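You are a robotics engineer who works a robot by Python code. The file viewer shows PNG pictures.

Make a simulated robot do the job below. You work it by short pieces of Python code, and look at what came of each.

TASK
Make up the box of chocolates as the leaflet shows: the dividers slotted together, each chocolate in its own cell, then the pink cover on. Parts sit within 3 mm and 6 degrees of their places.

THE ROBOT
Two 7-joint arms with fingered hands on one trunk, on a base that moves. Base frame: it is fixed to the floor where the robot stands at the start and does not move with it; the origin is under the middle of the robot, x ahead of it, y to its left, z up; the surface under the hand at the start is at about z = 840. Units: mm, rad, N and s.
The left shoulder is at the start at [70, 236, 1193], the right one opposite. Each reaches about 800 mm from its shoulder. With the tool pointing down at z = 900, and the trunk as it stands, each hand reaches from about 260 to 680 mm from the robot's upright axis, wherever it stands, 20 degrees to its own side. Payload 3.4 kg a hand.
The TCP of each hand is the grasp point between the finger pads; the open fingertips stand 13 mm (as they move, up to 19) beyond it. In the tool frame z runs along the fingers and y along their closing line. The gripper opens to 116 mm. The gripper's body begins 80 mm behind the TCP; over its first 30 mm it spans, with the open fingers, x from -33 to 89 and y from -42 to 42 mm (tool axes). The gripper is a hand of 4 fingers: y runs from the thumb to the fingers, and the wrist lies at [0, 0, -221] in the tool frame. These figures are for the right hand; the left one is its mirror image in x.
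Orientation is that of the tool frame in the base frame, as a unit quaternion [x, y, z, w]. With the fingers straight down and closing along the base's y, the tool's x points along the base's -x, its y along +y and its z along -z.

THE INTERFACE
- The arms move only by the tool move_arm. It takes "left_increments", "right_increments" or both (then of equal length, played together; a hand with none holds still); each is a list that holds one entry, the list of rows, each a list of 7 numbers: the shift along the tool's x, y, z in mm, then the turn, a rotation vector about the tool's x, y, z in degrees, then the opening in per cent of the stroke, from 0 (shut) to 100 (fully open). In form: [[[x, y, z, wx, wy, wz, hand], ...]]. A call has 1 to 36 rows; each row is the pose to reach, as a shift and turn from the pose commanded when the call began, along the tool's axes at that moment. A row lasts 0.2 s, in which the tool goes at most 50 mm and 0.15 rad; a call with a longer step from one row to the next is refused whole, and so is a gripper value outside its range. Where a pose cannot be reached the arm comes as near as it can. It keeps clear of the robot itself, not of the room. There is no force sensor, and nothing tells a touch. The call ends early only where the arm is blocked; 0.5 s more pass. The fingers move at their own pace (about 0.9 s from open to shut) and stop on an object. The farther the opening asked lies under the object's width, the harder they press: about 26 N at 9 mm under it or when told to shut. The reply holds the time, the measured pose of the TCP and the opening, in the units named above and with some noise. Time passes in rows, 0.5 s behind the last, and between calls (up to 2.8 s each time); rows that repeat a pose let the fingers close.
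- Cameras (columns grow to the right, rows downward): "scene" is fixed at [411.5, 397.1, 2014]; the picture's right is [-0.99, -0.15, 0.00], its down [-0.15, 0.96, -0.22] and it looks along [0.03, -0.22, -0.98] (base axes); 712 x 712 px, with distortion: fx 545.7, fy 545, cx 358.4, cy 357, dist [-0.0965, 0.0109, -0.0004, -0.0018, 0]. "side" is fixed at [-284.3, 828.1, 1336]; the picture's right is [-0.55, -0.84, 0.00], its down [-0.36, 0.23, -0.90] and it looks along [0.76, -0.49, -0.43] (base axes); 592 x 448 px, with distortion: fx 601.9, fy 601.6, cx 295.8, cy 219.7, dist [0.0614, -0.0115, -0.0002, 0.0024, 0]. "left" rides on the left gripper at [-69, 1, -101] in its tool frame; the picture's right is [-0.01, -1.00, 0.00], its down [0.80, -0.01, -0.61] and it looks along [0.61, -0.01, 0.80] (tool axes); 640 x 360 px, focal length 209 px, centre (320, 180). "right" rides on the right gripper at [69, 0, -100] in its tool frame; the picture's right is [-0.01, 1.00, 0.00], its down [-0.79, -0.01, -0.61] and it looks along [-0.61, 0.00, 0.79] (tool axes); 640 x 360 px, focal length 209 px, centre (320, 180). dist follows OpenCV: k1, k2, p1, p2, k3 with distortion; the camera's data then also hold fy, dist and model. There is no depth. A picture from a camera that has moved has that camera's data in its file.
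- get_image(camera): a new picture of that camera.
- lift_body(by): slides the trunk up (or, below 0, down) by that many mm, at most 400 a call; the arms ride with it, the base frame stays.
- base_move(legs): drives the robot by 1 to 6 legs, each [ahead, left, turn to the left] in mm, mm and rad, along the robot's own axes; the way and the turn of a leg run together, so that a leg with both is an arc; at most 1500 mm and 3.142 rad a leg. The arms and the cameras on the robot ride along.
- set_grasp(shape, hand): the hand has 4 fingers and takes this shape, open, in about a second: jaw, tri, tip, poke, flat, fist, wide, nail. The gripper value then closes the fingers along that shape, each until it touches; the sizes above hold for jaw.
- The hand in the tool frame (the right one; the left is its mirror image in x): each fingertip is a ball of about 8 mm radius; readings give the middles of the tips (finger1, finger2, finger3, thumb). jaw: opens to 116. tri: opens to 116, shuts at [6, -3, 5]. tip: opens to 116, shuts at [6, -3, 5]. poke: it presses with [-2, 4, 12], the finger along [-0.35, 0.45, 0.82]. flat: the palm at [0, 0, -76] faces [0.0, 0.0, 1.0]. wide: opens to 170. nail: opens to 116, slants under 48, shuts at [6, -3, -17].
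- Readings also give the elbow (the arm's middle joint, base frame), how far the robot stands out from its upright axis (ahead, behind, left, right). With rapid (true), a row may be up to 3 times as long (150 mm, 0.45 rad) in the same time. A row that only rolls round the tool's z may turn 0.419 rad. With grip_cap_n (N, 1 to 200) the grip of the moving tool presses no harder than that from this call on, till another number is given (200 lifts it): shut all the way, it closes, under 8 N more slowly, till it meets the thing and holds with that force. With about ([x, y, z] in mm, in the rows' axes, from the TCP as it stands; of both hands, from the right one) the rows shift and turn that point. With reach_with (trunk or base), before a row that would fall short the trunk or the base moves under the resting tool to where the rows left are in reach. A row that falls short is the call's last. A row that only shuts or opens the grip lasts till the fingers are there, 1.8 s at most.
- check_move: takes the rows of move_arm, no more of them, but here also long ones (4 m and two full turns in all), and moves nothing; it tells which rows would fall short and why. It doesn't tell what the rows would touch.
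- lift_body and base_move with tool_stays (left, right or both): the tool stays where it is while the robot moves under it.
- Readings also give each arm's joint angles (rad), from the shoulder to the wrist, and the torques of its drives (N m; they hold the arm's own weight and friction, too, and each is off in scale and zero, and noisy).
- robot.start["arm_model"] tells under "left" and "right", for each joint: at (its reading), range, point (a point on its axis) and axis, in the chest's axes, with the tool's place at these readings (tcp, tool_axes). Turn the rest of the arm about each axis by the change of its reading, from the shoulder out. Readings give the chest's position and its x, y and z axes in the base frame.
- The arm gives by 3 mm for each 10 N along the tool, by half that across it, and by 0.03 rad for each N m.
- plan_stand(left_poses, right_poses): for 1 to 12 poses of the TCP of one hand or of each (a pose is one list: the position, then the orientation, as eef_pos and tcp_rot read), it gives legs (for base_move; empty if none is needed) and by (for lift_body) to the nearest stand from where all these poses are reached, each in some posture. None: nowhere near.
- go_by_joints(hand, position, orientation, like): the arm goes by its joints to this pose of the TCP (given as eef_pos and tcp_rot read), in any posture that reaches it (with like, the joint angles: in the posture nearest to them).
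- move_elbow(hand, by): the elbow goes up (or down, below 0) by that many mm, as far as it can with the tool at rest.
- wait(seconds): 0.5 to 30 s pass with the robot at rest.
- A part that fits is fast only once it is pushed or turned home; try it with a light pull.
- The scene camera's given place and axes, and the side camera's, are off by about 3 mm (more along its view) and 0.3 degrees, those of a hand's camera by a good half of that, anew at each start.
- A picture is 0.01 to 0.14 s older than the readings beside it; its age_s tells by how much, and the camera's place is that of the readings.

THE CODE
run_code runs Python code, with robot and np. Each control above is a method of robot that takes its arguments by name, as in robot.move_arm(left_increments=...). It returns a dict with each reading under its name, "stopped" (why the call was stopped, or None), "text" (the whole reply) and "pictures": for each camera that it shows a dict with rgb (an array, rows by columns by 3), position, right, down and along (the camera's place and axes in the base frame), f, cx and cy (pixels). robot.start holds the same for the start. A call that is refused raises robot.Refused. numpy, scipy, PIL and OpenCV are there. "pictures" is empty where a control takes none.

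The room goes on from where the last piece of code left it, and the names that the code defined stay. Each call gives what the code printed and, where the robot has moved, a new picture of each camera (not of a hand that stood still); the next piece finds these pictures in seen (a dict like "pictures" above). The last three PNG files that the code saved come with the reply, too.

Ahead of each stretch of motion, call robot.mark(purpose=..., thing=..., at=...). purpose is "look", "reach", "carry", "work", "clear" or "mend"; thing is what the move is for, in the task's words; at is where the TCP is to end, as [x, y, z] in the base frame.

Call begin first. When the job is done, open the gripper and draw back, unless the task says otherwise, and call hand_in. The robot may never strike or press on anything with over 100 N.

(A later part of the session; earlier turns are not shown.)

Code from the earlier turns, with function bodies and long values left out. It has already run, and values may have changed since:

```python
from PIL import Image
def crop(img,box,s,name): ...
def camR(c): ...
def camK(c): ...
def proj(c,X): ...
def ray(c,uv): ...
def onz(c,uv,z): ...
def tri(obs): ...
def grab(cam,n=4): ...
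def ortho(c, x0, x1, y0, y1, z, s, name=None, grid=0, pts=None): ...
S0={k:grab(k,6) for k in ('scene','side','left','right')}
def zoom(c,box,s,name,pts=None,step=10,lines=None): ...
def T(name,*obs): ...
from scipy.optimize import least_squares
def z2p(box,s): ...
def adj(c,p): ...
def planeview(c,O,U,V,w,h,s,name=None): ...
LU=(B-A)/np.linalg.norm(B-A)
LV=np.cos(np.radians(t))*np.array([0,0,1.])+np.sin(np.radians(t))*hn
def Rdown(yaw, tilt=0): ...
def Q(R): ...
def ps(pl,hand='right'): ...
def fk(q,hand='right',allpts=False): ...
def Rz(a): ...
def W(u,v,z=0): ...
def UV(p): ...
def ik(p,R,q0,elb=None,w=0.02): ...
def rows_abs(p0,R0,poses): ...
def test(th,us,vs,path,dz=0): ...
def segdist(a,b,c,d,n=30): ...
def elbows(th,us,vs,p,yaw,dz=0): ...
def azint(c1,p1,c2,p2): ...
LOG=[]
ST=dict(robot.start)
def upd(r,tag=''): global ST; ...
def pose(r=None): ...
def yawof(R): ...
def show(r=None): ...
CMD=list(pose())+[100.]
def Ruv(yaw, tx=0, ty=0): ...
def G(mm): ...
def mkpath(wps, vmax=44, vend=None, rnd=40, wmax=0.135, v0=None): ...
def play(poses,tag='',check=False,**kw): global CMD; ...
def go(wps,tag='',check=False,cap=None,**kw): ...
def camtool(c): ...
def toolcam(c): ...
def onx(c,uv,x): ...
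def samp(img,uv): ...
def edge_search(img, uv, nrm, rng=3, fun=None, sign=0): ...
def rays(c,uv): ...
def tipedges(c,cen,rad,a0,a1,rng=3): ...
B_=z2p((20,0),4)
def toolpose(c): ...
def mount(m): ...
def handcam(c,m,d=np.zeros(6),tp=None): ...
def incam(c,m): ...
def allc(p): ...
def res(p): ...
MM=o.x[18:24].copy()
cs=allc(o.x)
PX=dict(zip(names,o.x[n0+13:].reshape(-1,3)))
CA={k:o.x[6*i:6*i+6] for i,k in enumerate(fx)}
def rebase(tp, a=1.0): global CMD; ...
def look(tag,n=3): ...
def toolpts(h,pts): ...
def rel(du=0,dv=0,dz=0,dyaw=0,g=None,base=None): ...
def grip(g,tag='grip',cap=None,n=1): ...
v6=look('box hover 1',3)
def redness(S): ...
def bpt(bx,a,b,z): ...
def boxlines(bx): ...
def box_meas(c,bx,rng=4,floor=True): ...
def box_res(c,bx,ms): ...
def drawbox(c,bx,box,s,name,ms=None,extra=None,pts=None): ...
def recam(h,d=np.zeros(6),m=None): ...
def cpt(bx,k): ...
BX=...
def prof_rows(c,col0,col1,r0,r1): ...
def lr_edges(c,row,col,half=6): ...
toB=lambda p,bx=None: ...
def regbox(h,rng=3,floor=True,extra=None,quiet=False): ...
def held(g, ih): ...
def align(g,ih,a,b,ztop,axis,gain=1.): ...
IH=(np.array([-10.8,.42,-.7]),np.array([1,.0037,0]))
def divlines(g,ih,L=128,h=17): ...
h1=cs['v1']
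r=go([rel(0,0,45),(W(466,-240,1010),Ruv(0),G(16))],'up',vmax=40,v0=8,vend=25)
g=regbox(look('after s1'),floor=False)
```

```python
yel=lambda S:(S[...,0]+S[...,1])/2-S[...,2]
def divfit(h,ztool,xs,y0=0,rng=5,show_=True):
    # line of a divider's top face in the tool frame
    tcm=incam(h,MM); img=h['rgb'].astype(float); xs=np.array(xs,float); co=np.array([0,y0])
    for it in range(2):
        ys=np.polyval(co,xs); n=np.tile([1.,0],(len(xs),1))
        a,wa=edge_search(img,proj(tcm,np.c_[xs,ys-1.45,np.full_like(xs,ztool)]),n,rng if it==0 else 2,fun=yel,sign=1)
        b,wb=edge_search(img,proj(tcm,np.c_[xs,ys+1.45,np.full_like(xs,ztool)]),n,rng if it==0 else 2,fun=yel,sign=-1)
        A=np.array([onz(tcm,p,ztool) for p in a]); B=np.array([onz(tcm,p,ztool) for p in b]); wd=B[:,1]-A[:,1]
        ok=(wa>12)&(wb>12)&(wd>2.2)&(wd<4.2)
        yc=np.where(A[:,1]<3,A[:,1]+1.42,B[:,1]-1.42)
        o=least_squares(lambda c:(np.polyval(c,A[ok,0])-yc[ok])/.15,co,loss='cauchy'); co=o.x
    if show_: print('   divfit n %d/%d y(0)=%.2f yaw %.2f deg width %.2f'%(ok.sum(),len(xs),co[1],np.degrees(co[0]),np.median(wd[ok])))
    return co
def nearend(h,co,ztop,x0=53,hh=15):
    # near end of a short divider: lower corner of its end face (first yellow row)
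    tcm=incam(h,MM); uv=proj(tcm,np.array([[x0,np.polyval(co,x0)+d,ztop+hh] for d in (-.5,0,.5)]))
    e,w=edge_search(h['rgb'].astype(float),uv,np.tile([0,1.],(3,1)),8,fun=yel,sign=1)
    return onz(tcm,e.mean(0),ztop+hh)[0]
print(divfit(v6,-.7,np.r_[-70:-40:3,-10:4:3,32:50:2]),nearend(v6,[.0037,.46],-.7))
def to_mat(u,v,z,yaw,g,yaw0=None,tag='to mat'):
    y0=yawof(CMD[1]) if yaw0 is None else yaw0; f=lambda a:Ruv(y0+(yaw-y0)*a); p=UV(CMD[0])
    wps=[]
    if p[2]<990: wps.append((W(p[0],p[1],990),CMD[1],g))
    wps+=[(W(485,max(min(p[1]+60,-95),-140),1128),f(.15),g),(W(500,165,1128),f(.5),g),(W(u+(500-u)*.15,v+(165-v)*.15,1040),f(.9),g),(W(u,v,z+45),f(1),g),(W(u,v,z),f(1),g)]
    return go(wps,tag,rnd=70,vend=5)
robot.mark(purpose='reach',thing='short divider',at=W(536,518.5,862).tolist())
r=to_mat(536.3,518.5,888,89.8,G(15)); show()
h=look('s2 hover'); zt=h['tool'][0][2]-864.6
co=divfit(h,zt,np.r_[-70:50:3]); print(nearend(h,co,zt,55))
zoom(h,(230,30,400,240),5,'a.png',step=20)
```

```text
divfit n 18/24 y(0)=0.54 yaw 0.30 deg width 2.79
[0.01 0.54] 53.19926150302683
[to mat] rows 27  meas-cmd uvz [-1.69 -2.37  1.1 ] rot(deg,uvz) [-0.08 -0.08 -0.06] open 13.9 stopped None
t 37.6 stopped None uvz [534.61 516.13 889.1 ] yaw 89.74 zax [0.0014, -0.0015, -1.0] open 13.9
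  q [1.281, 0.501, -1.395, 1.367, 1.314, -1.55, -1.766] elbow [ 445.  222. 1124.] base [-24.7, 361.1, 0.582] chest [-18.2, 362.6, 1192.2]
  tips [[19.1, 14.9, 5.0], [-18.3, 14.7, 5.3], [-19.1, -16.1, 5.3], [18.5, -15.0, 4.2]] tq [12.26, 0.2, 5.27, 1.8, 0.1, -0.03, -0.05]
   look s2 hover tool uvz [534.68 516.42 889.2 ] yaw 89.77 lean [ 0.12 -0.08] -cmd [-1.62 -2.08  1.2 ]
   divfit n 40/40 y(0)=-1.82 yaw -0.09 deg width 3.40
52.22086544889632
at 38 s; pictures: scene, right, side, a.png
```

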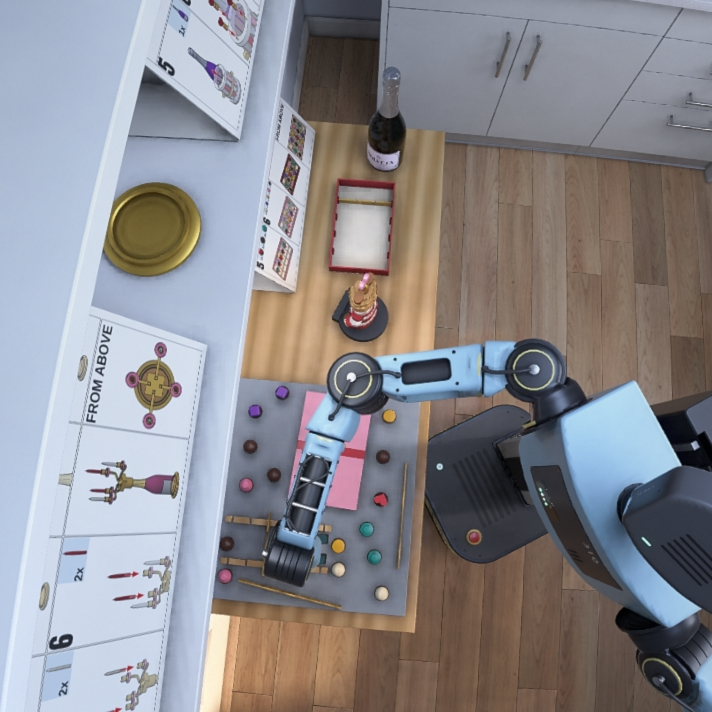

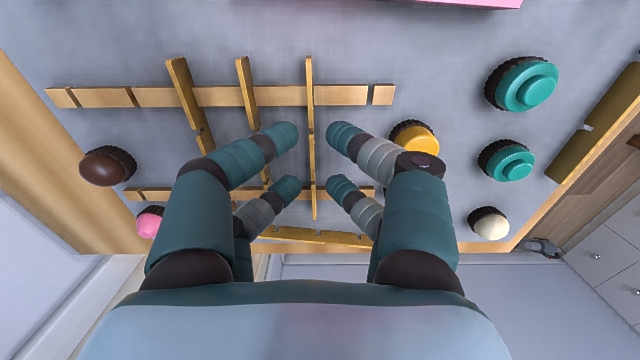

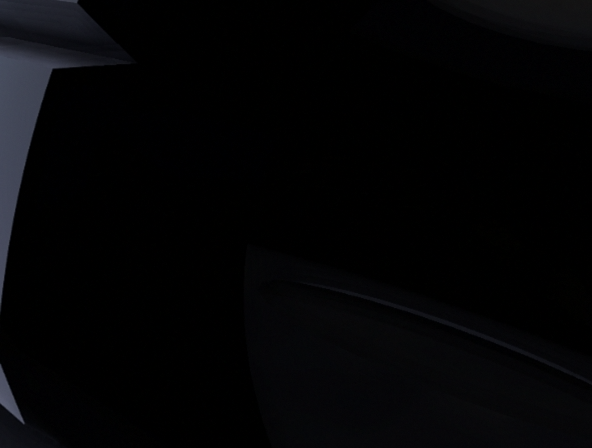

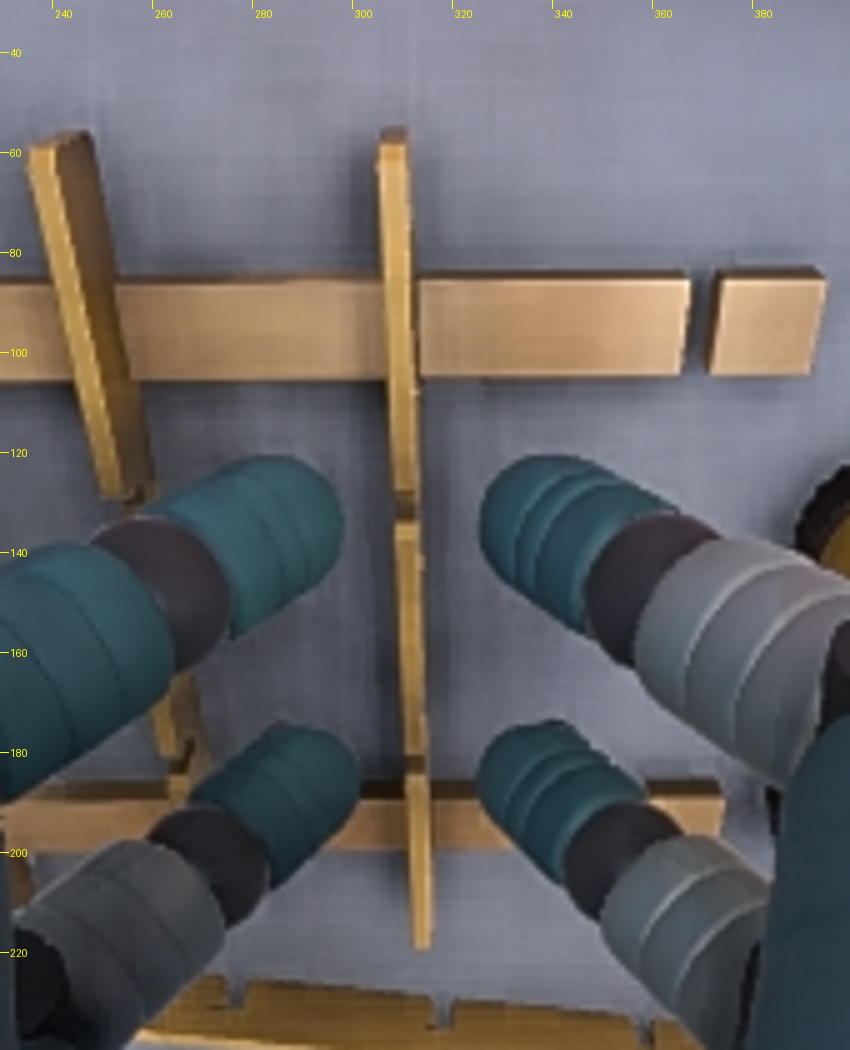

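```python
def swivel(r=None):
    r=r or ST; p,R=pose(r); w=p-221*R[:,2]; ax=np.array(r['chest axes']); S=np.array(r['chest position'])+ax.T@np.array([67.5,-238,0]); e=np.array(r['right_elbow'])
    n=(w-S)/np.linalg.norm(w-S); rt=np.cross(n,[0,0,1]); rt/=np.linalg.norm(rt); up=np.cross(rt,n); return np.degrees(np.arctan2((e-S)@up,(e-S)@rt))
print([(t,round(swivel(r_),0)) for t,r_ in LOG if 'right_elbow' in r_])
def toolshift(h,dx,dy,z,dyaw=0,g=None):
    p,R=h['tool']; d=R@np.array([dx,dy,0]); d[2]=z-p[2]
    return (CMD[0]+d,Rz(dyaw)@CMD[1],CMD[2] if g is None else g)
def pick_div(h,co,dx,z=862.3,tag='div'):
    t=toolshift(h,dx,co[1]-.3,z,-np.degrees(co[0]))
    go([(t[0]+[0,0,12],t[1],t[2]),t],'down',vmax=10,vend=2.5,v0=7,rnd=5)
    grip(0,'close',cap=15); hh=look(tag+' closed',2); return hh
hc=pick_div(h,co,52.2-54.5)
robot.mark(purpose='carry',thing='short divider',at=W(463,-206,860).tolist())
zoom(hc,(260,40,370,260),5,'a.png',step=20)
```

```text
[('', np.float64(-9.0)), ('to s1', np.float64(3.0)), ('down s1', np.float64(4.0)), ('down', np.float64(2.0)), ('close', np.float64(2.0)), ('lift', np.float64(3.0)), ('carry', np.float64(23.0)), ('over wall', np.float64(25.0)), ('over ribs', np.float64(28.0)), ('into ribs', np.float64(28.0)), ('seat', np.float64(31.0)), ('press', np.float64(31.0)), ('pull', np.float64(29.0)), ('reseat', np.float64(30.0)), ('open', np.float64(30.0)), ('up', np.float64(14.0)), ('to mat', np.float64(-11.0))]
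[down] rows 5  meas-cmd uvz [-0.67 -0.65  1.2 ] rot(deg,uvz) [-0.16  0.01 -0.07] open 14.0 stopped None
[close] rows 1  meas-cmd uvz [-1.48 -0.9   1.5 ] rot(deg,uvz) [-0.01 -0.16  0.01] open 0.1 stopped None
   look div closed tool uvz [537.02 520.11 862.61] yaw 89.87 lean [0.18 0.  ] -cmd [-1.41 -0.68  1.51]
at 40 s; pictures: scene, right, side, a.png
```

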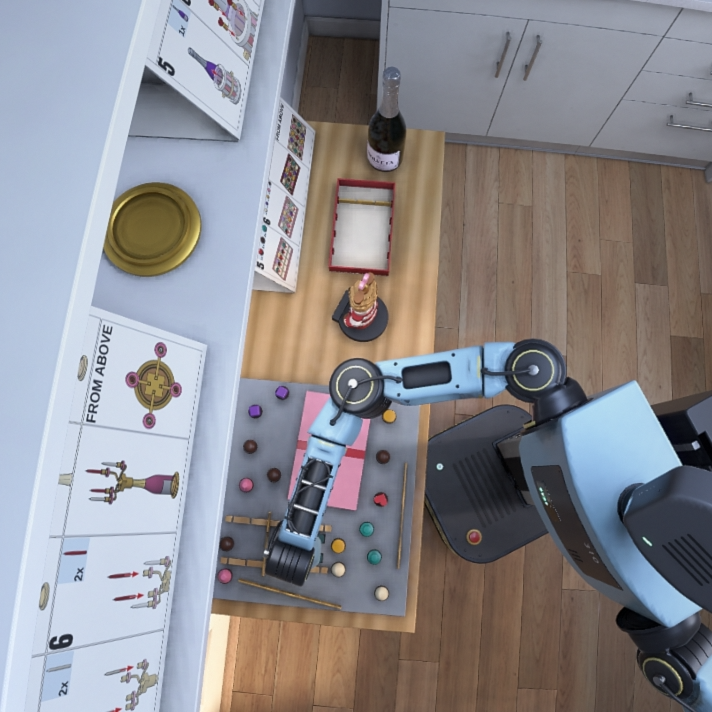

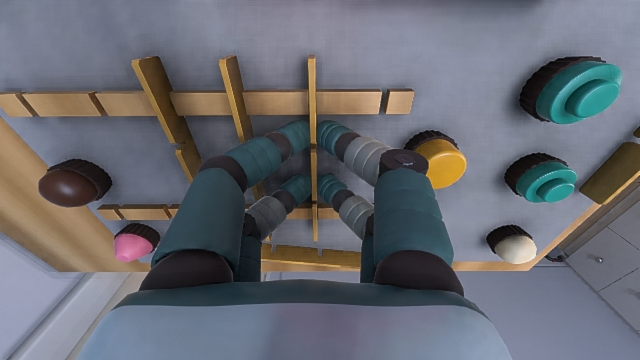

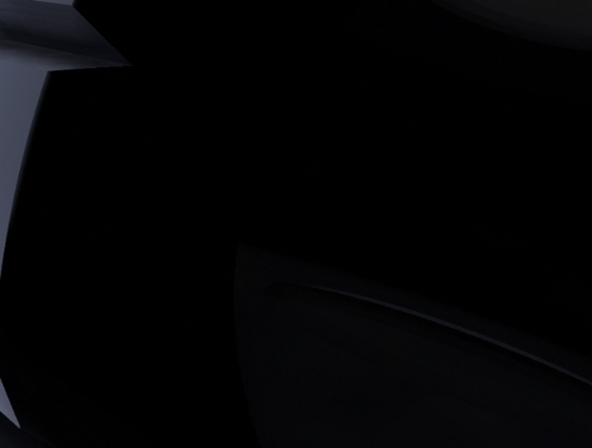

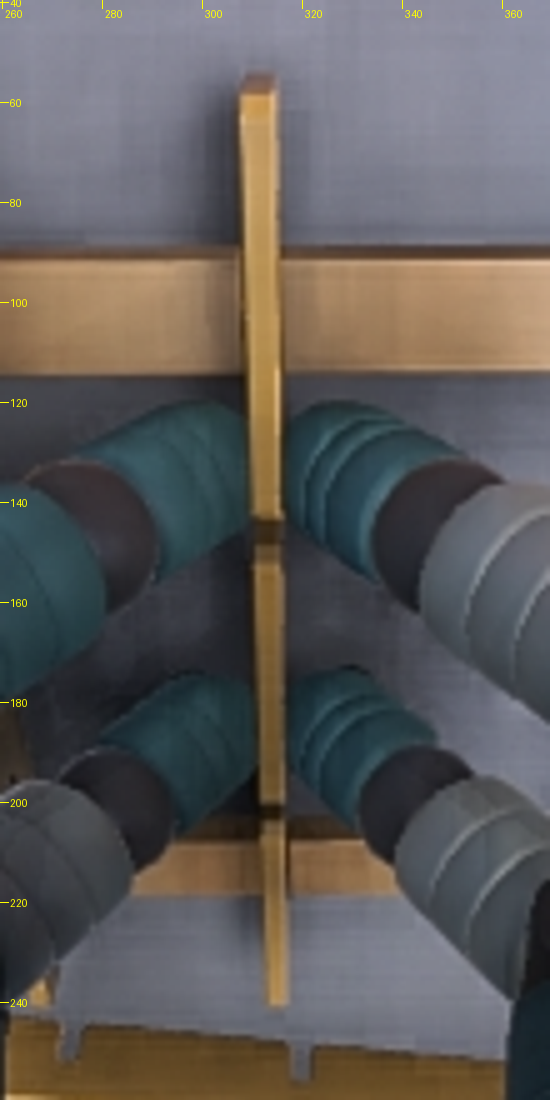

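```python
def shoulder(r=None):
    r=r or ST; return np.array(r['chest position'])+np.array(r['chest axes']).T@np.array([67.5,-238,0])
def elbow_at(w,phi,S=None):
    S=shoulder() if S is None else S; d=np.linalg.norm(w-S); n=(w-S)/d; l1,l2=275,305
    a=(l1**2-l2**2+d*d)/(2*d); rr=np.sqrt(max(l1**2-a*a,0)); rt=np.cross(n,[0,0,1]); rt/=np.linalg.norm(rt); up=np.cross(rt,n)
    return S+a*n+rr*(np.cos(np.radians(phi))*rt+np.sin(np.radians(phi))*up)
def armclear(poses,phi):
    st0,st1=W(456,28,843),W(456,28,1060); S=shoulder(); m=[]
    for p,R,g in poses:
        w=p-221*R[:,2]; e=elbow_at(w,phi,S); m.append(min(segdist(e,w,st0,st1),segdist(S,e,st0,st1)))
    return min(m)   # axis to axis; arm radius ~50, top of stack ~22
def to_box(u,v,z,yaw,tag='to box',lift=30,zover=1128,vend=5,R1=None):
    y0=yawof(CMD[1]); y0=yaw+((y0-yaw+180)%360-180) if abs(y0-yaw)>200 else y0
    f=lambda a:Ruv(y0+(yaw-y0)*a); p=UV(CMD[0]); g=CMD[2]
    wps=[(CMD[0]+[0,0,lift+15],CMD[1],g),(W(p[0]+(500-p[0])*.15,p[1]+(165-p[1])*.15,1040),f(.1),g),(W(500,165,zover),f(.5),g),(W(485,max(min(v+60,-95),-140),zover),f(.85),g),(W(u,v,max(990,z+40)),f(1) if R1 is None else R1,g),(W(u,v,z),f(1) if R1 is None else R1,g)]
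    P_=mkpath(wps,rnd=70,v0=6,vend=vend); c=armclear(P_,min(swivel(),0)-5); print('   arm-stack axis distance %.0f, swivel %.0f'%(c,swivel()))
    assert c>90
    return play(P_,tag)
r=to_box(473.1+7.5-15,-184.7-21.5,905,0); show()
g=regbox(look('slot3 hover'))
zt=862.6-864.6
co=divfit(g,zt,np.r_[-66:-38:3,-8:6:3,32:52:2]); xe=nearend(g,co,zt,56); print(xe)
IH=(np.array([xe-64,np.polyval(co,xe-64),zt]),np.array([1,co[0],0]))
align(g,IH,0,-21.5,894,0)
drawbox(g,BX,(150,30,600,260),3.3,'a.png',g['ms'],divlines(g,IH,h=15))
```

```text
arm-stack axis distance 132, swivel -11
[to box] rows 31  meas-cmd uvz [-0.46 -3.89 -0.1 ] rot(deg,uvz) [ 0.23 -0.12  0.05] open 0.1 stopped None
t 47.0 stopped None uvz [ 465.14 -210.09  904.9 ] yaw 0.05 zax [0.0021, 0.0039, -1.0] open 0.1
  q [1.292, 2.126, -1.731, 1.293, 1.836, -1.232, -1.936] elbow [ 203.  -83. 1218.] base [-24.7, 361.1, 0.582] chest [-19.9, 360.6, 1191.7]
  tips [[18.6, 6.5, 3.8], [-18.9, 6.4, 5.8], [-19.7, -5.9, 3.7], [19.1, -6.0, 3.6]] tq [-2.21, 3.17, 4.26, -0.46, 0.02, 0.06, -0.01]
   look slot3 hover tool uvz [ 465.77 -209.62  905.12] yaw 0.08 lean [0.12 0.07] -cmd [ 0.17 -3.42  0.12]
   reg d [-1.06  1.32 -0.42 -0.04  0.12 -0.31] n {'near_in': 24, 'far_out': 14, 'far_floor': 14, 'right_out': 22, 'right_floor': 22, 'left_out': 36, 'left_floor': 37} res 0.24 
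   tool in box [ -8.32 -23.66 904.7 ] yaw -0.06 lean [-0.    0.04]
   divfit n 19/25 y(0)=0.34 yaw 1.30 deg width 2.83
56.86568702738397
   held centre [ -1.18 -23.48 906.7 ] ang err 1.37 pitch 0.01 -> shift [  1.18   1.98 -12.7 ]
at 47 s; pictures: scene, right, side, a.png
```

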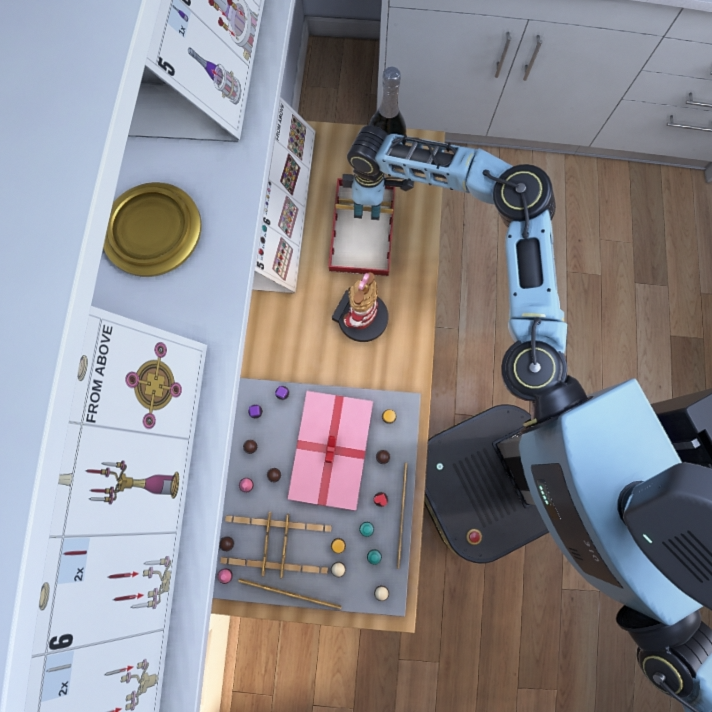

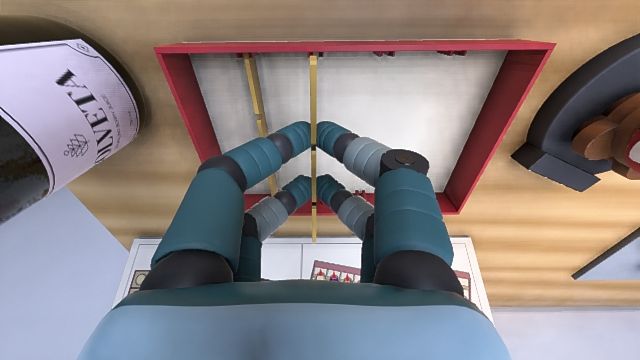

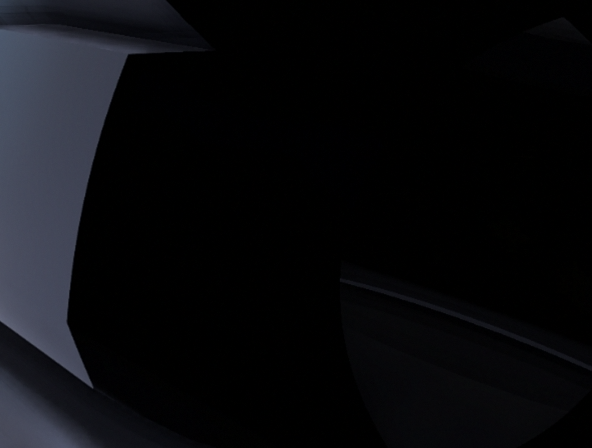

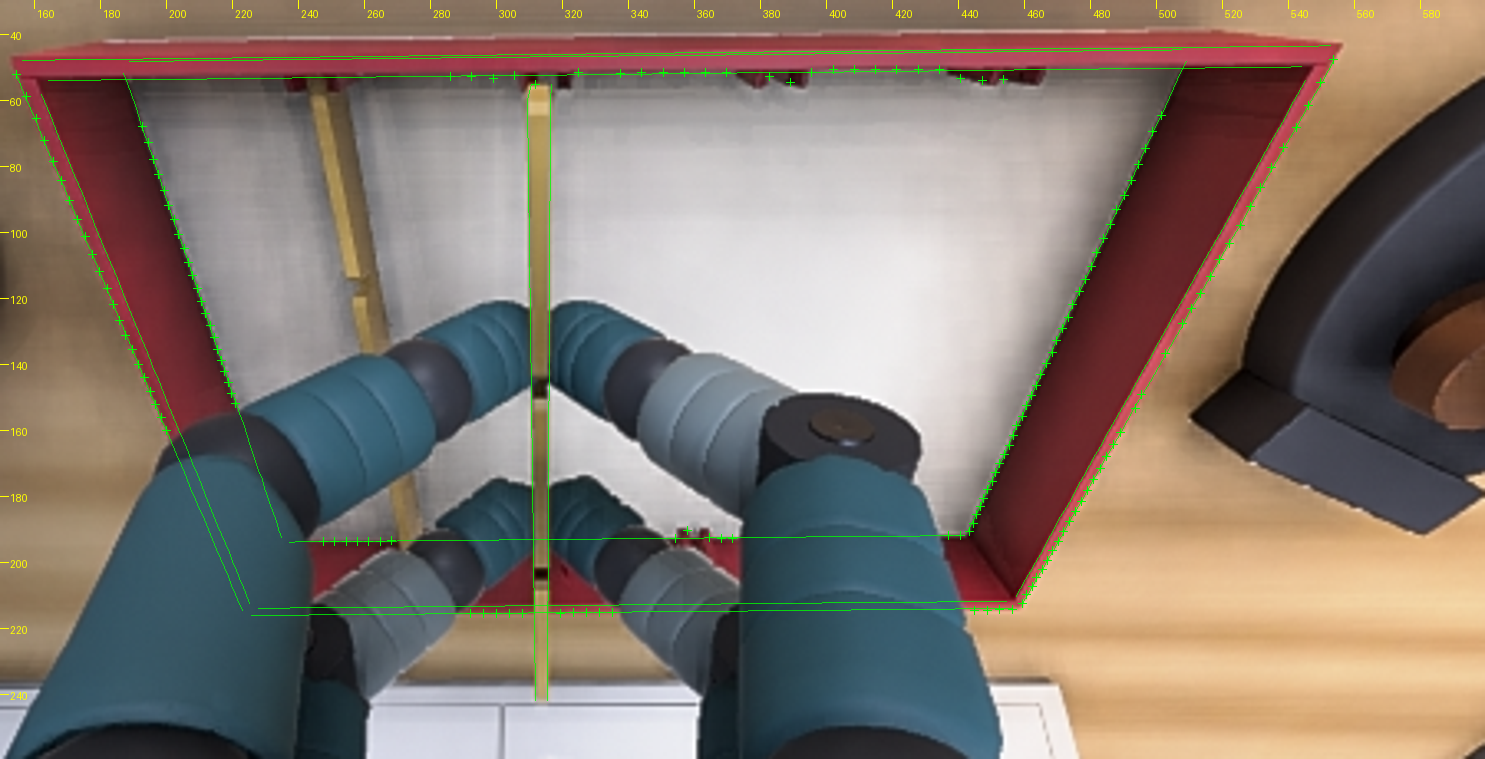

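```python
def sd_feats(h,co,zt,xe):
    tcm=incam(h,MM); img=h['rgb'].astype(float); P3=lambda x,z:np.array([[x,np.polyval(co,x),z]])
    F={}
    F['near']=edge_search(img,proj(tcm,P3(xe,zt+15)),np.array([[0,1.]]),5,fun=yel,sign=1)[0][0]
    F['far']=edge_search(img,proj(tcm,P3(xe-127,zt)),np.array([[0,1.]]),5,fun=yel,sign=-1)[0][0]
    for nm,x in (('n1',xe-42.5),('n2',xe-85.7)):
        uv=proj(tcm,P3(x,zt+1))[0]; t=np.arange(-6,6.01,.125); pr=samp(img,uv+np.c_[0*t,t]).sum(1); thr=(np.percentile(pr,70)+pr.min())/2; w=np.maximum(thr-pr,0)>0
        F[nm]=uv+[0,t[w].mean()]
    return F
tc6=incam(v6,MM); F6=sd_feats(v6,[.005,.54],-.7,53.1)
REFX={'near':onz(tc6,F6['near'],14.3)[0]+10.9,'far':onz(tc6,F6['far'],-.7)[0]+10.9,'n1':onz(tc6,F6['n1'],.3)[0]+10.9,'n2':onz(tc6,F6['n2'],.3)[0]+10.9}; REFZ={'near':15,'far':0,'n1':1,'n2':1}; print(REFX)
def sd_inhand(h,zt,xe):
    for it in range(2):
        co=divfit(h,zt,np.r_[-66:-38:3,-8:6:3,32:xe-4:2],show_=it==1)
        F=sd_feats(h,co,zt,xe); tcm=incam(h,MM)
        def f(p):
            x0,z0,pi=p; r=[]
            for k in F:
                x=x0+REFX[k]-pi*REFZ[k]; r.append((proj(tcm,np.array([x,np.polyval(co,x),z0+REFZ[k]+pi*REFX[k]]))[1]-F[k][1])/.35)
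            return np.r_[r,pi/.01]
        o=least_squares(f,[xe-64,zt,0]); x0,zt,pi=o.x; xe=x0+64
    print('   in hand x0 %.2f z %.2f pitch %.2f'%(x0,zt,np.degrees(pi)),'res',o.fun*.35)
    return (np.array([x0,np.polyval(co,x0),zt]),np.array([1,co[0],pi]))
IH=sd_inhand(g,-2,56.8)
def step_to(g,ih,a,b,ztop,axis,tag,gain=1.,vmax=6,first=True,floor=True):
    t=align(g,ih,a,b,ztop,axis,gain); dz=CMD[0][2]-t[0][2]
    wps=[(t[0]+[0,0,dz*.55],t[1],t[2]),t] if first else [t]
    r=go(wps,tag,vmax=vmax,vend=1.5,v0=vmax*.6,rnd=2)
    return regbox(look(tag,2),floor=floor)
g=step_to(g,IH,0,-21.5,893,0,'over wall',gain=.8)
IH=sd_inhand(g,IH[0][2],IH[0][0]+64); align(g,IH,0,-21.5,893,0)
zoom(g,(285,40,345,85),12,'b.png',lines=divlines(g,IH,h=15))
```

```text
{'near': np.float64(64.10595466159242), 'far': np.float64(-63.37648863952551), 'n1': np.float64(21.376783995288797), 'n2': np.float64(-21.883346094481915)}
   divfit n 20/26 y(0)=0.35 yaw 1.30 deg width 2.82
   in hand x0 -7.15 z -2.35 pitch 0.25 res [-0.05  0.01  0.14 -0.12  0.15]
   held centre [ -1.17 -23.48 907.06] ang err 1.36 pitch -0.24 -> shift [  1.17   1.98 -14.06]
[over wall] rows 5  meas-cmd uvz [-1.26 -1.43 -0.04] rot(deg,uvz) [ 0.11 -0.    0.23] open 0.1 stopped None
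   look over wall tool uvz [ 465.77 -206.51  890.4 ] yaw 1.27 lean [0.   0.06] -cmd [-0.77 -1.76 -0.54]
   reg d [ 0.08  0.84 -0.55 -0.03  0.18 -0.31] n {'near_in': 28, 'far_out': 18, 'far_floor': 7, 'right_out': 25, 'right_floor': 21, 'left_out': 36, 'left_floor': 37} res 0.24 
   tool in box [ -7.19 -21.03 889.85] yaw 1.12 lean [-0.18  0.05]
   divfit n 18/26 y(0)=0.33 yaw 1.31 deg width 2.82
   in hand x0 -6.98 z -2.69 pitch 1.43 res [-0.13 -0.58  0.1   0.55  0.87]
   held centre [ -0.21 -20.73 892.52] ang err 0.18 pitch -1.25 -> shift [ 0.21 -0.77  0.48]
at 48 s; pictures: scene, right, side, b.png
```

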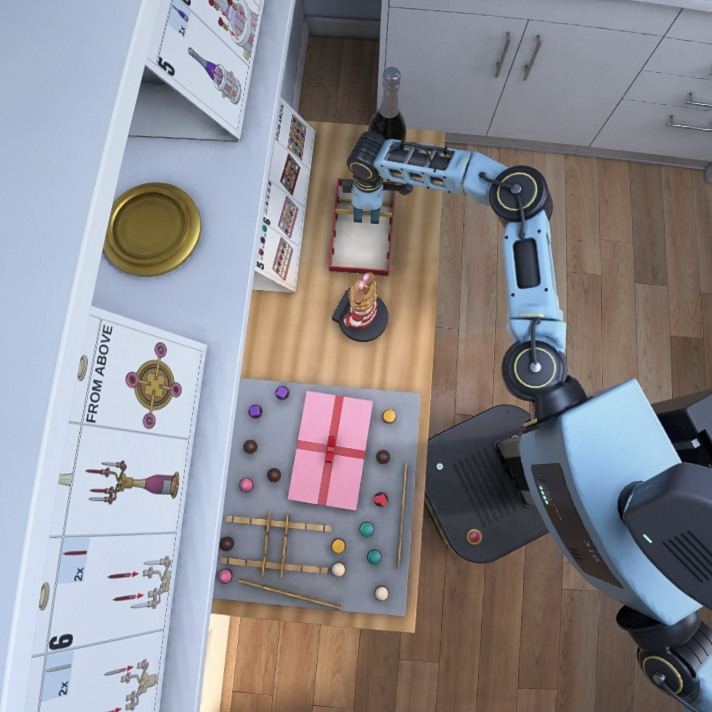

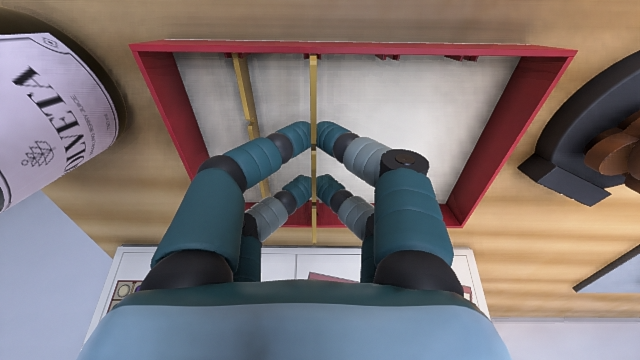

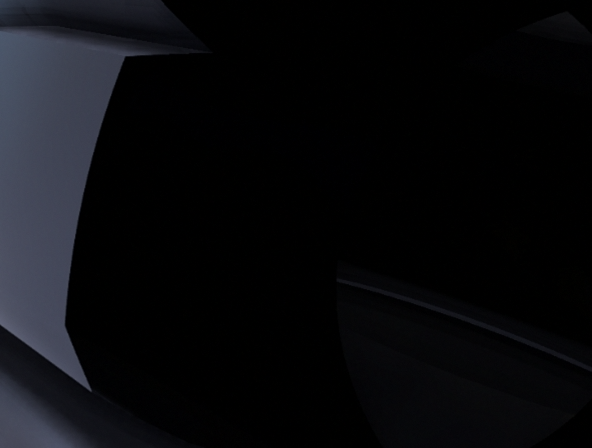

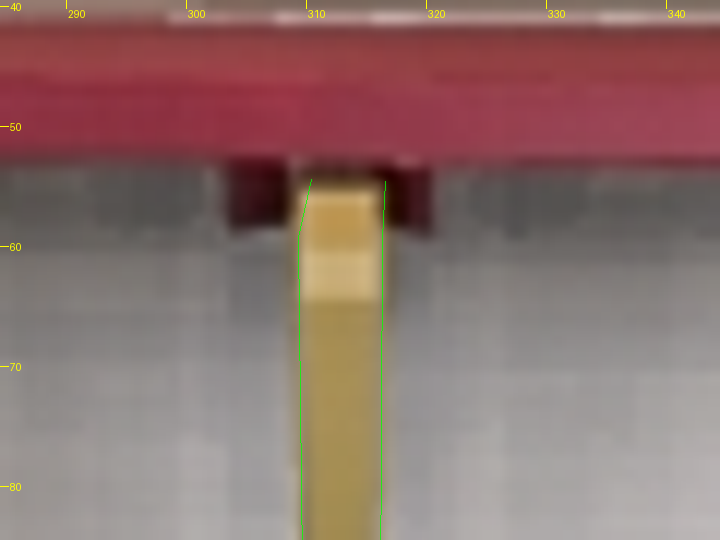

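```python
IH=(np.array([-7.1,.18,-2.35]),np.array([1,np.radians(1.3),.004]))
g=step_to(g,IH,0,-21.5,881,0,'over ribs',gain=.6)
align(g,IH,0,-21.5,881,0)
def ends(g,name='a.png'):
    a=zoom(g,(285,40,345,90),10,None,lines=divlines(g,IH,h=15)); b=zoom(g,(285,200,345,250),10,None,lines=divlines(g,IH,h=15))
    im=Image.new('RGB',(1200,500)); im.paste(a,(0,0)); im.paste(b,(600,0)); im.save(name)
ends(g)
```

```text
held centre [ -0.09 -20.72 892.18] ang err 0.18 pitch -0.05 -> shift [  0.09  -0.78 -11.18]
[over ribs] rows 4  meas-cmd uvz [-0.72 -0.98  0.94] rot(deg,uvz) [ 0.11 -0.    0.12] open 0.1 stopped None
   look over ribs tool uvz [ 466.18 -206.23  880.13] yaw 1.30 lean [ 0.03 -0.01] -cmd [-0.41 -0.99  0.37]
   reg d [-0.63  0.8  -0.61  0.07  0.23 -0.29] n {'near_in': 24, 'far_out': 21, 'far_floor': 6, 'right_out': 26, 'right_floor': 20, 'left_out': 37, 'left_floor': 37} res 0.24 
   tool in box [ -7.49 -20.79 879.52] yaw 1.18 lean [-0.2   0.07]
   held centre [ -0.39 -20.47 881.84] ang err 0.12 pitch -0.03 -> shift [ 0.39 -1.03 -0.84]
at 49 s; pictures: scene, right, side, a.png
```

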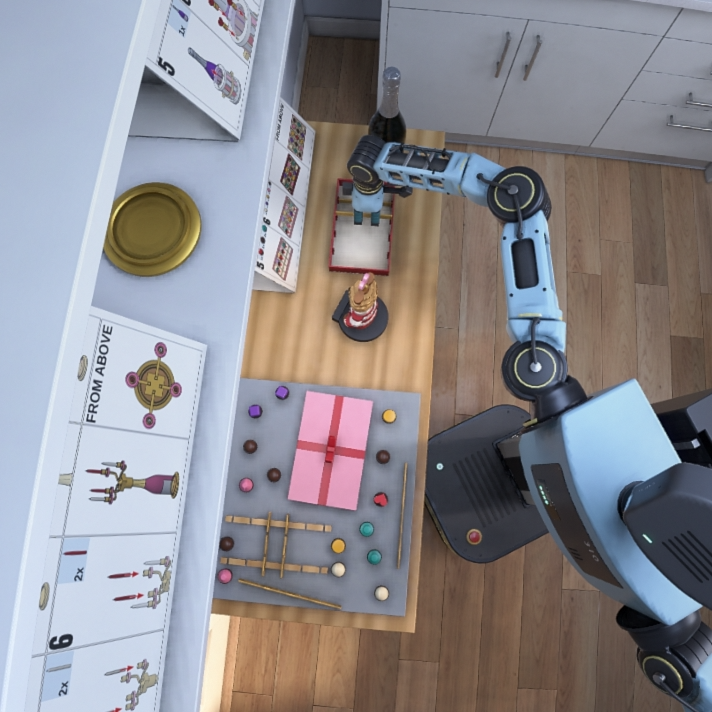

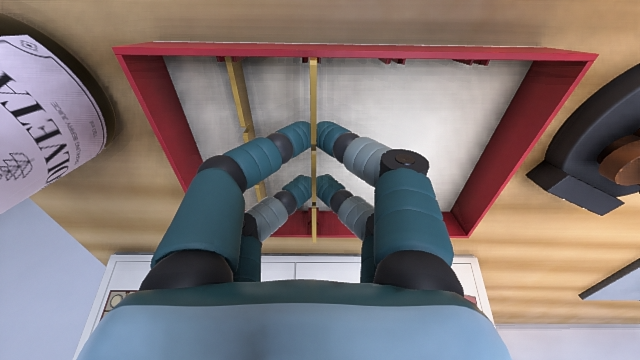

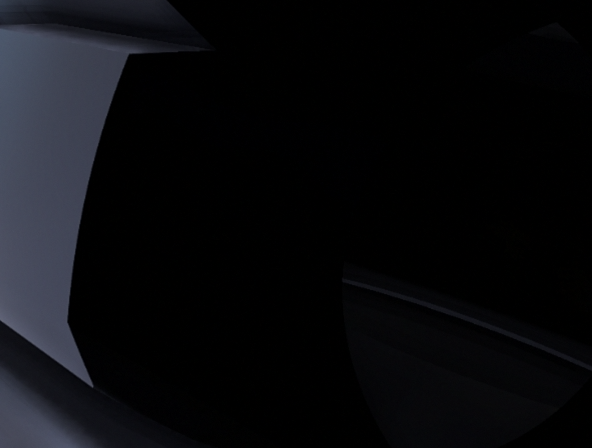

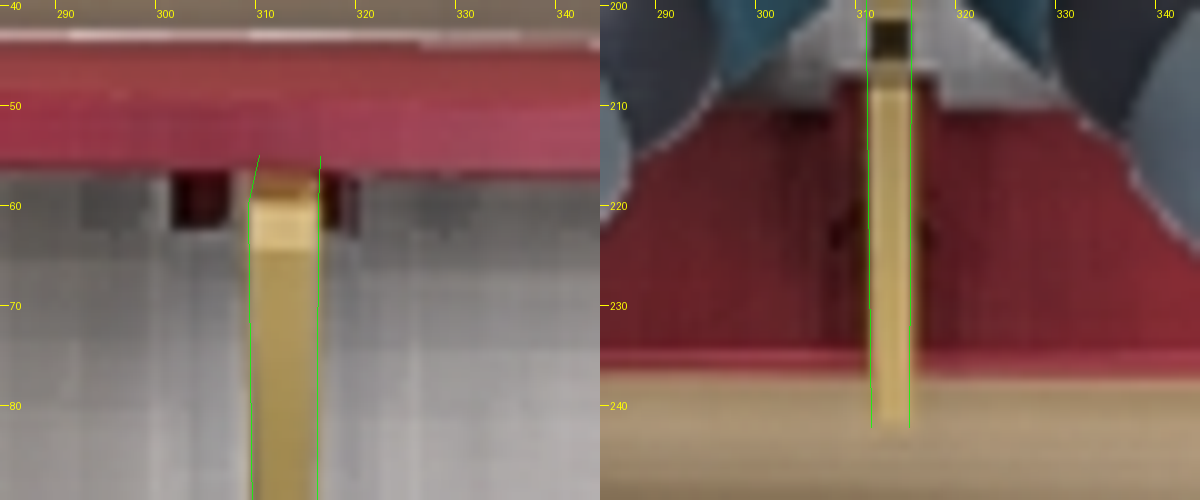

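```python
def into(g,a,b,axis,z1=873,gain=1.):
    t=align(g,IH,a,b,z1,axis,gain); dz=CMD[0][2]-t[0][2]
    play([(t[0]+[0,0,dz*k],t[1],0) for k in (.85,.6,.3,0)],'into slots'); print(ST['right_joint torques'])
    g=regbox(look('into slots',2)); c,d=held(g,IH); print('   held',c); return g,c
def seat(g,a,b,axis,z=858.3):
    robot.mark(purpose='work',thing='divider',at=(CMD[0]+[0,0,-14]).tolist())
    go([align(g,IH,a,b,z,axis,gain=.5)],'seat',vmax=4,vend=1.5,v0=3); print(ST['right_joint torques'])
    g=regbox(look('seated',2)); c,d=held(g,IH); print('   held',c); return g,c
g,c=into(g,0,-21.5,0); ends(g,'a.png')
if c[2]<874.5 and abs(c[1]+21.5)<.9:
    g,c=seat(g,0,-21.5,0); ends(g,'b.png')
```

```text
held centre [ -0.39 -20.47 881.84] ang err 0.12 pitch -0.03 -> shift [ 0.39 -1.03 -8.84]
[into slots] rows 4  meas-cmd uvz [-0.23 -1.99  0.78] rot(deg,uvz) [ 0.11 -0.    0.  ] open 0.1 stopped None
[-2.12, 3.47, 4.3, -1.04, 0.08, 0.05, 0.03]
   look into slots tool uvz [ 466.52 -208.    871.53] yaw 1.31 lean [0.03 0.07] -cmd [-0.46 -1.71  0.61]
   reg d [-0.9   1.3  -0.91  0.    0.16 -0.33] n {'near_in': 22, 'far_out': 26, 'far_floor': 13, 'right_out': 26, 'right_floor': 20, 'left_out': 36, 'left_floor': 38} res 0.28 
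   tool in box [ -7.42 -22.05 870.63] yaw 1.15 lean [-0.13  0.08]
   held [ -0.32 -21.73 872.96]
   held centre [ -0.32 -21.73 872.96] ang err 0.15 pitch -0.10 -> shift [  0.32   0.23 -14.66]
[seat] rows 5  meas-cmd uvz [-0.55 -1.39  2.54] rot(deg,uvz) [ 0.11 -0.   -0.08] open 0.1 stopped None
[-1.11, 1.97, 3.25, -1.26, 0.17, 0.16, -0.03]
   look seated tool uvz [ 466.58 -207.76  857.79] yaw 1.28 lean [-0.    0.03] -cmd [-0.56 -1.58  1.54]
   reg d [-0.08  1.2  -0.3  -0.01  0.25 -0.32] n {'near_in': 23, 'far_out': 28, 'far_floor': 18, 'right_out': 27, 'right_floor': 21, 'left_out': 19, 'left_floor': 37} res 0.31 
   tool in box [ -6.54 -21.92 857.49] yaw 1.13 lean [-0.25  0.03]
   held [  0.57 -21.6  859.81]
at 52 s; pictures: scene, right, side, a.png, b.png
```

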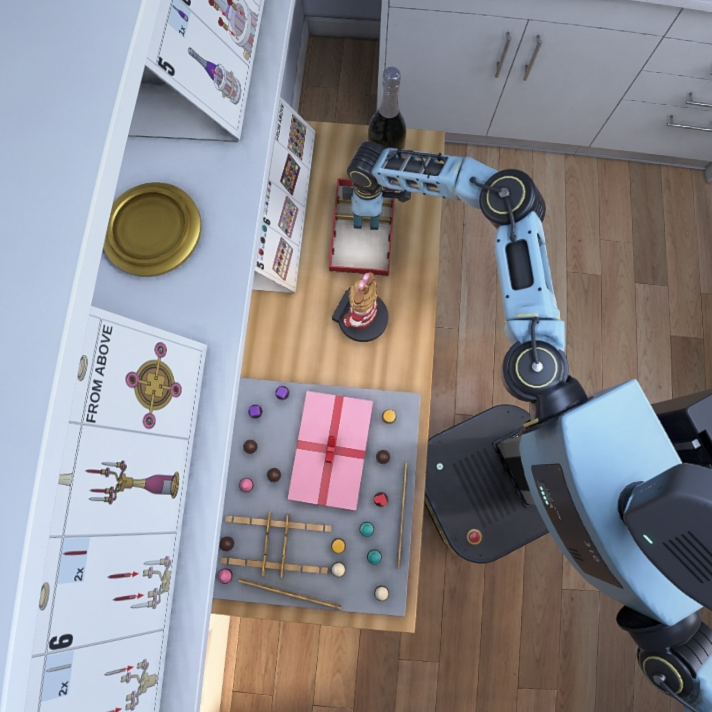

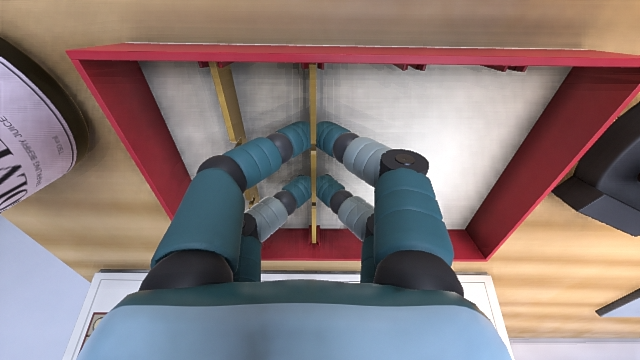

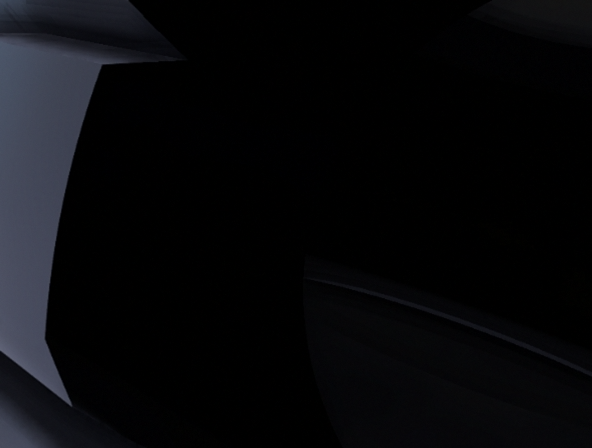

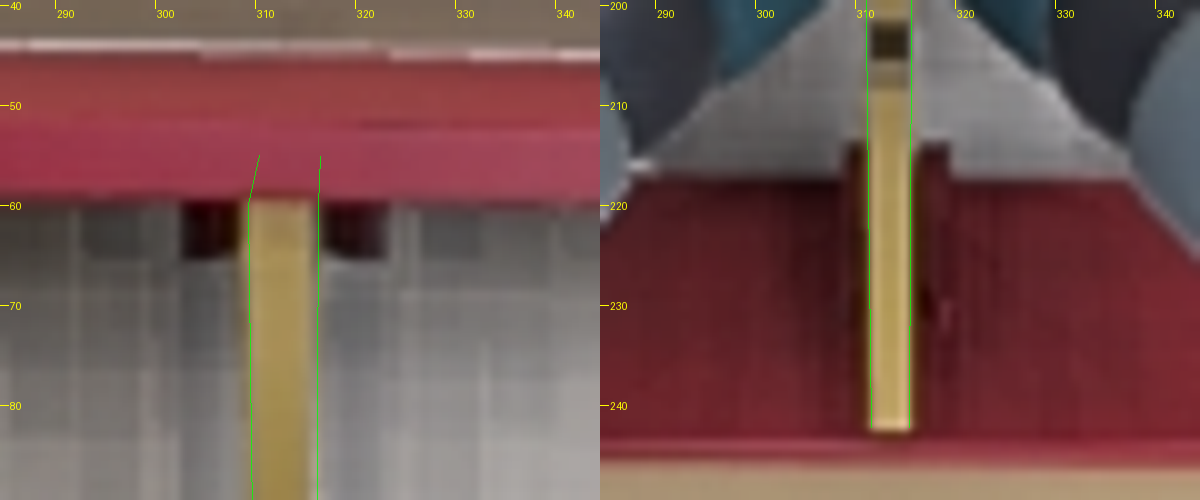

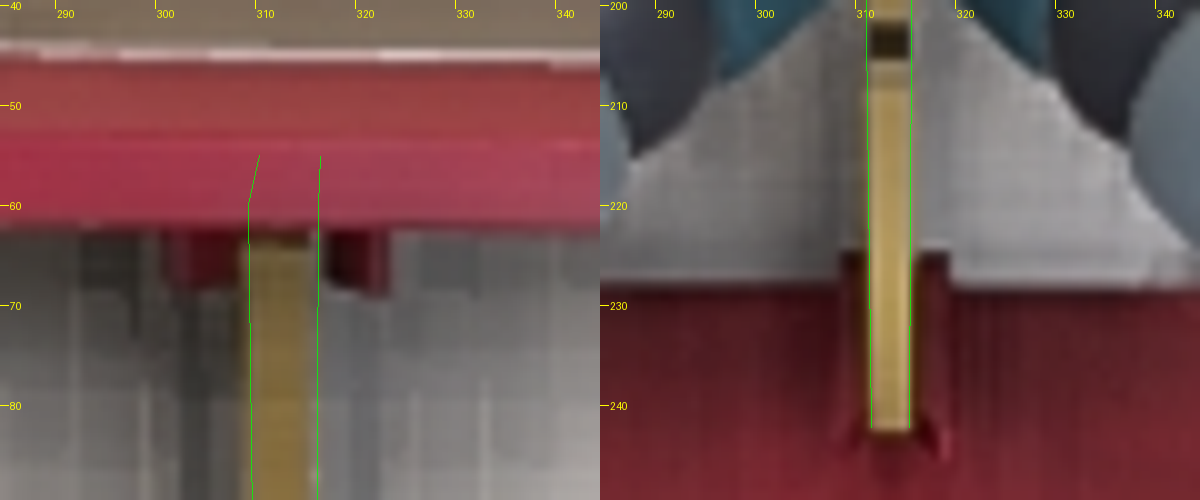

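```python
def to_mat(u,v,z,yaw,g,tag='to mat',lift=40,g0=None,R1=None,zover=1120):
    y0=yawof(CMD[1]); f=lambda a:Ruv(y0+(yaw-y0)*a); p=UV(CMD[0]); g0=CMD[2] if g0 is None else g0; Re=f(1) if R1 is None else R1
    wps=[(CMD[0]+[0,0,lift+15],CMD[1],g0),(W(p[0],p[1],max(990,p[2]+lift+30)),CMD[1],g)]
    wps+=[(W(485,max(min(p[1]+60,-95),-140),zover),f(.15),g),(W(500,165,zover),f(.5),g),(W(u+(500-u)*.15,v+(165-v)*.15,1040),f(.9) if R1 is None else Re,g),(W(u,v,z+45),Re,g),(W(u,v,z),Re,g)]
    P_=mkpath(wps,rnd=70,v0=7,vend=5); c=armclear(P_,-20); print('   arm-stack axis distance %.0f'%c); assert c>90
    r=play(P_,tag); print('   swivel %.0f'%swivel(),'elbow',UV(r['right_elbow']).round()); return r
robot.mark(purpose='clear',thing='short divider',at=(CMD[0]+[0,0,50]).tolist())
grip(G(14),'open')
robot.mark(purpose='reach',thing='short divider',at=W(574,516,862).tolist())
r=to_mat(574.8,517,888,89.8,G(15))
h=look('s3 hover'); zt=h['tool'][0][2]-864.6
co=divfit(h,zt,np.r_[-70:50:3]); xe=nearend(h,co,zt,53); print(xe)
```

```text
[open] rows 1  meas-cmd uvz [ 0.48 -1.05  0.44] rot(deg,uvz) [ 0.11 -0.   -0.08] open 14.6 stopped None
   arm-stack axis distance 121
[to mat] rows 31  meas-cmd uvz [-2.31 -0.59  2.  ] rot(deg,uvz) [-0.01 -0.16  0.1 ] open 14.6 stopped None
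   swivel -12 elbow [ 444.  239. 1127.]
   look s3 hover tool uvz [572.87 516.54 889.51] yaw 89.99 lean [ 0.17 -0.12] -cmd [-1.93 -0.46  1.51]
   divfit n 40/40 y(0)=-1.75 yaw 0.21 deg width 3.32
51.84849418162813
at 61 s; pictures: scene, right, side
```

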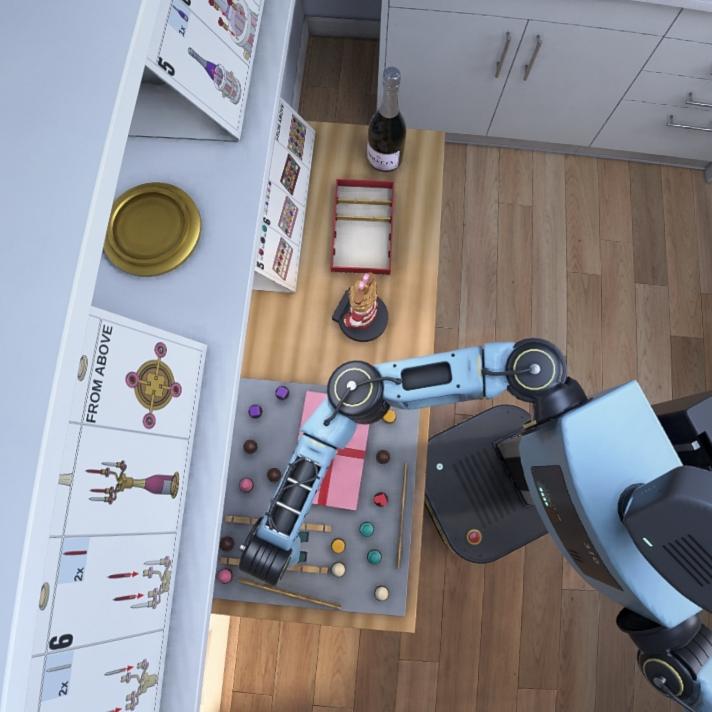

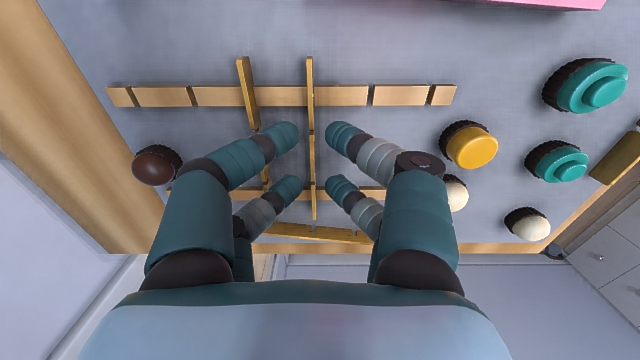

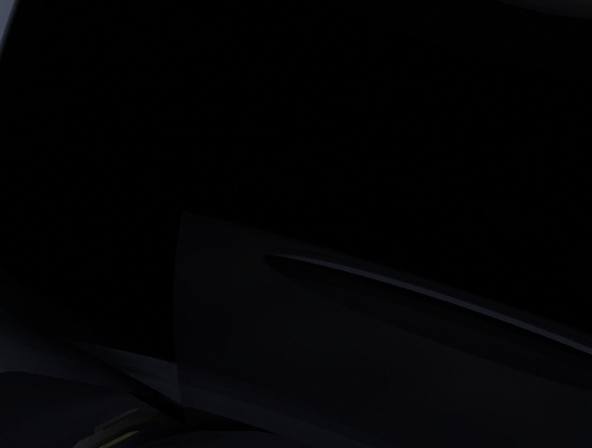

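```python
def scene(n=4): return adj(grab('scene',n),CA['scene'])
s=scene(); s00=adj(S0['scene'],CA['scene'])
def fitbox_scene(s,bx0):
    bx=bx0.copy()
    for it in range(3):
        ms=box_meas(s,bx,2.5,floor=True)
        o=least_squares(lambda p:(box_res(s,np.r_[p,bx[3:]],ms)+.3)/.4,bx[:3],loss='cauchy'); bx[:3]=o.x
    return bx,ms
b0,m=fitbox_scene(s00,BX); b1,m1=fitbox_scene(s,BX); print(b0[:3],{k:len(v[0]) for k,v in m.items()},b1[:3],{k:len(v[0]) for k,v in m1.items()})
im=Image.new('RGB',(1400,1200)); im.paste(drawbox(s00,BX,(325,165,405,285),8.7,None),(0,0)); im.paste(drawbox(s,BX,(325,165,405,285),8.7,None),(700,0)); im.save('a.png')
```

```text
[ 473.79 -184.82    0.08] {'near_out': 4, 'far_out': 54, 'far_floor': 52, 'right_out': 19, 'right_floor': 19, 'left_in': 30} [ 473.78 -185.5     1.87] {'near_out': 48, 'near_floor': 29, 'far_out': 50, 'far_floor': 53, 'right_out': 40, 'right_floor': 40, 'left_in': 40}
at 61 s; pictures: a.png
```

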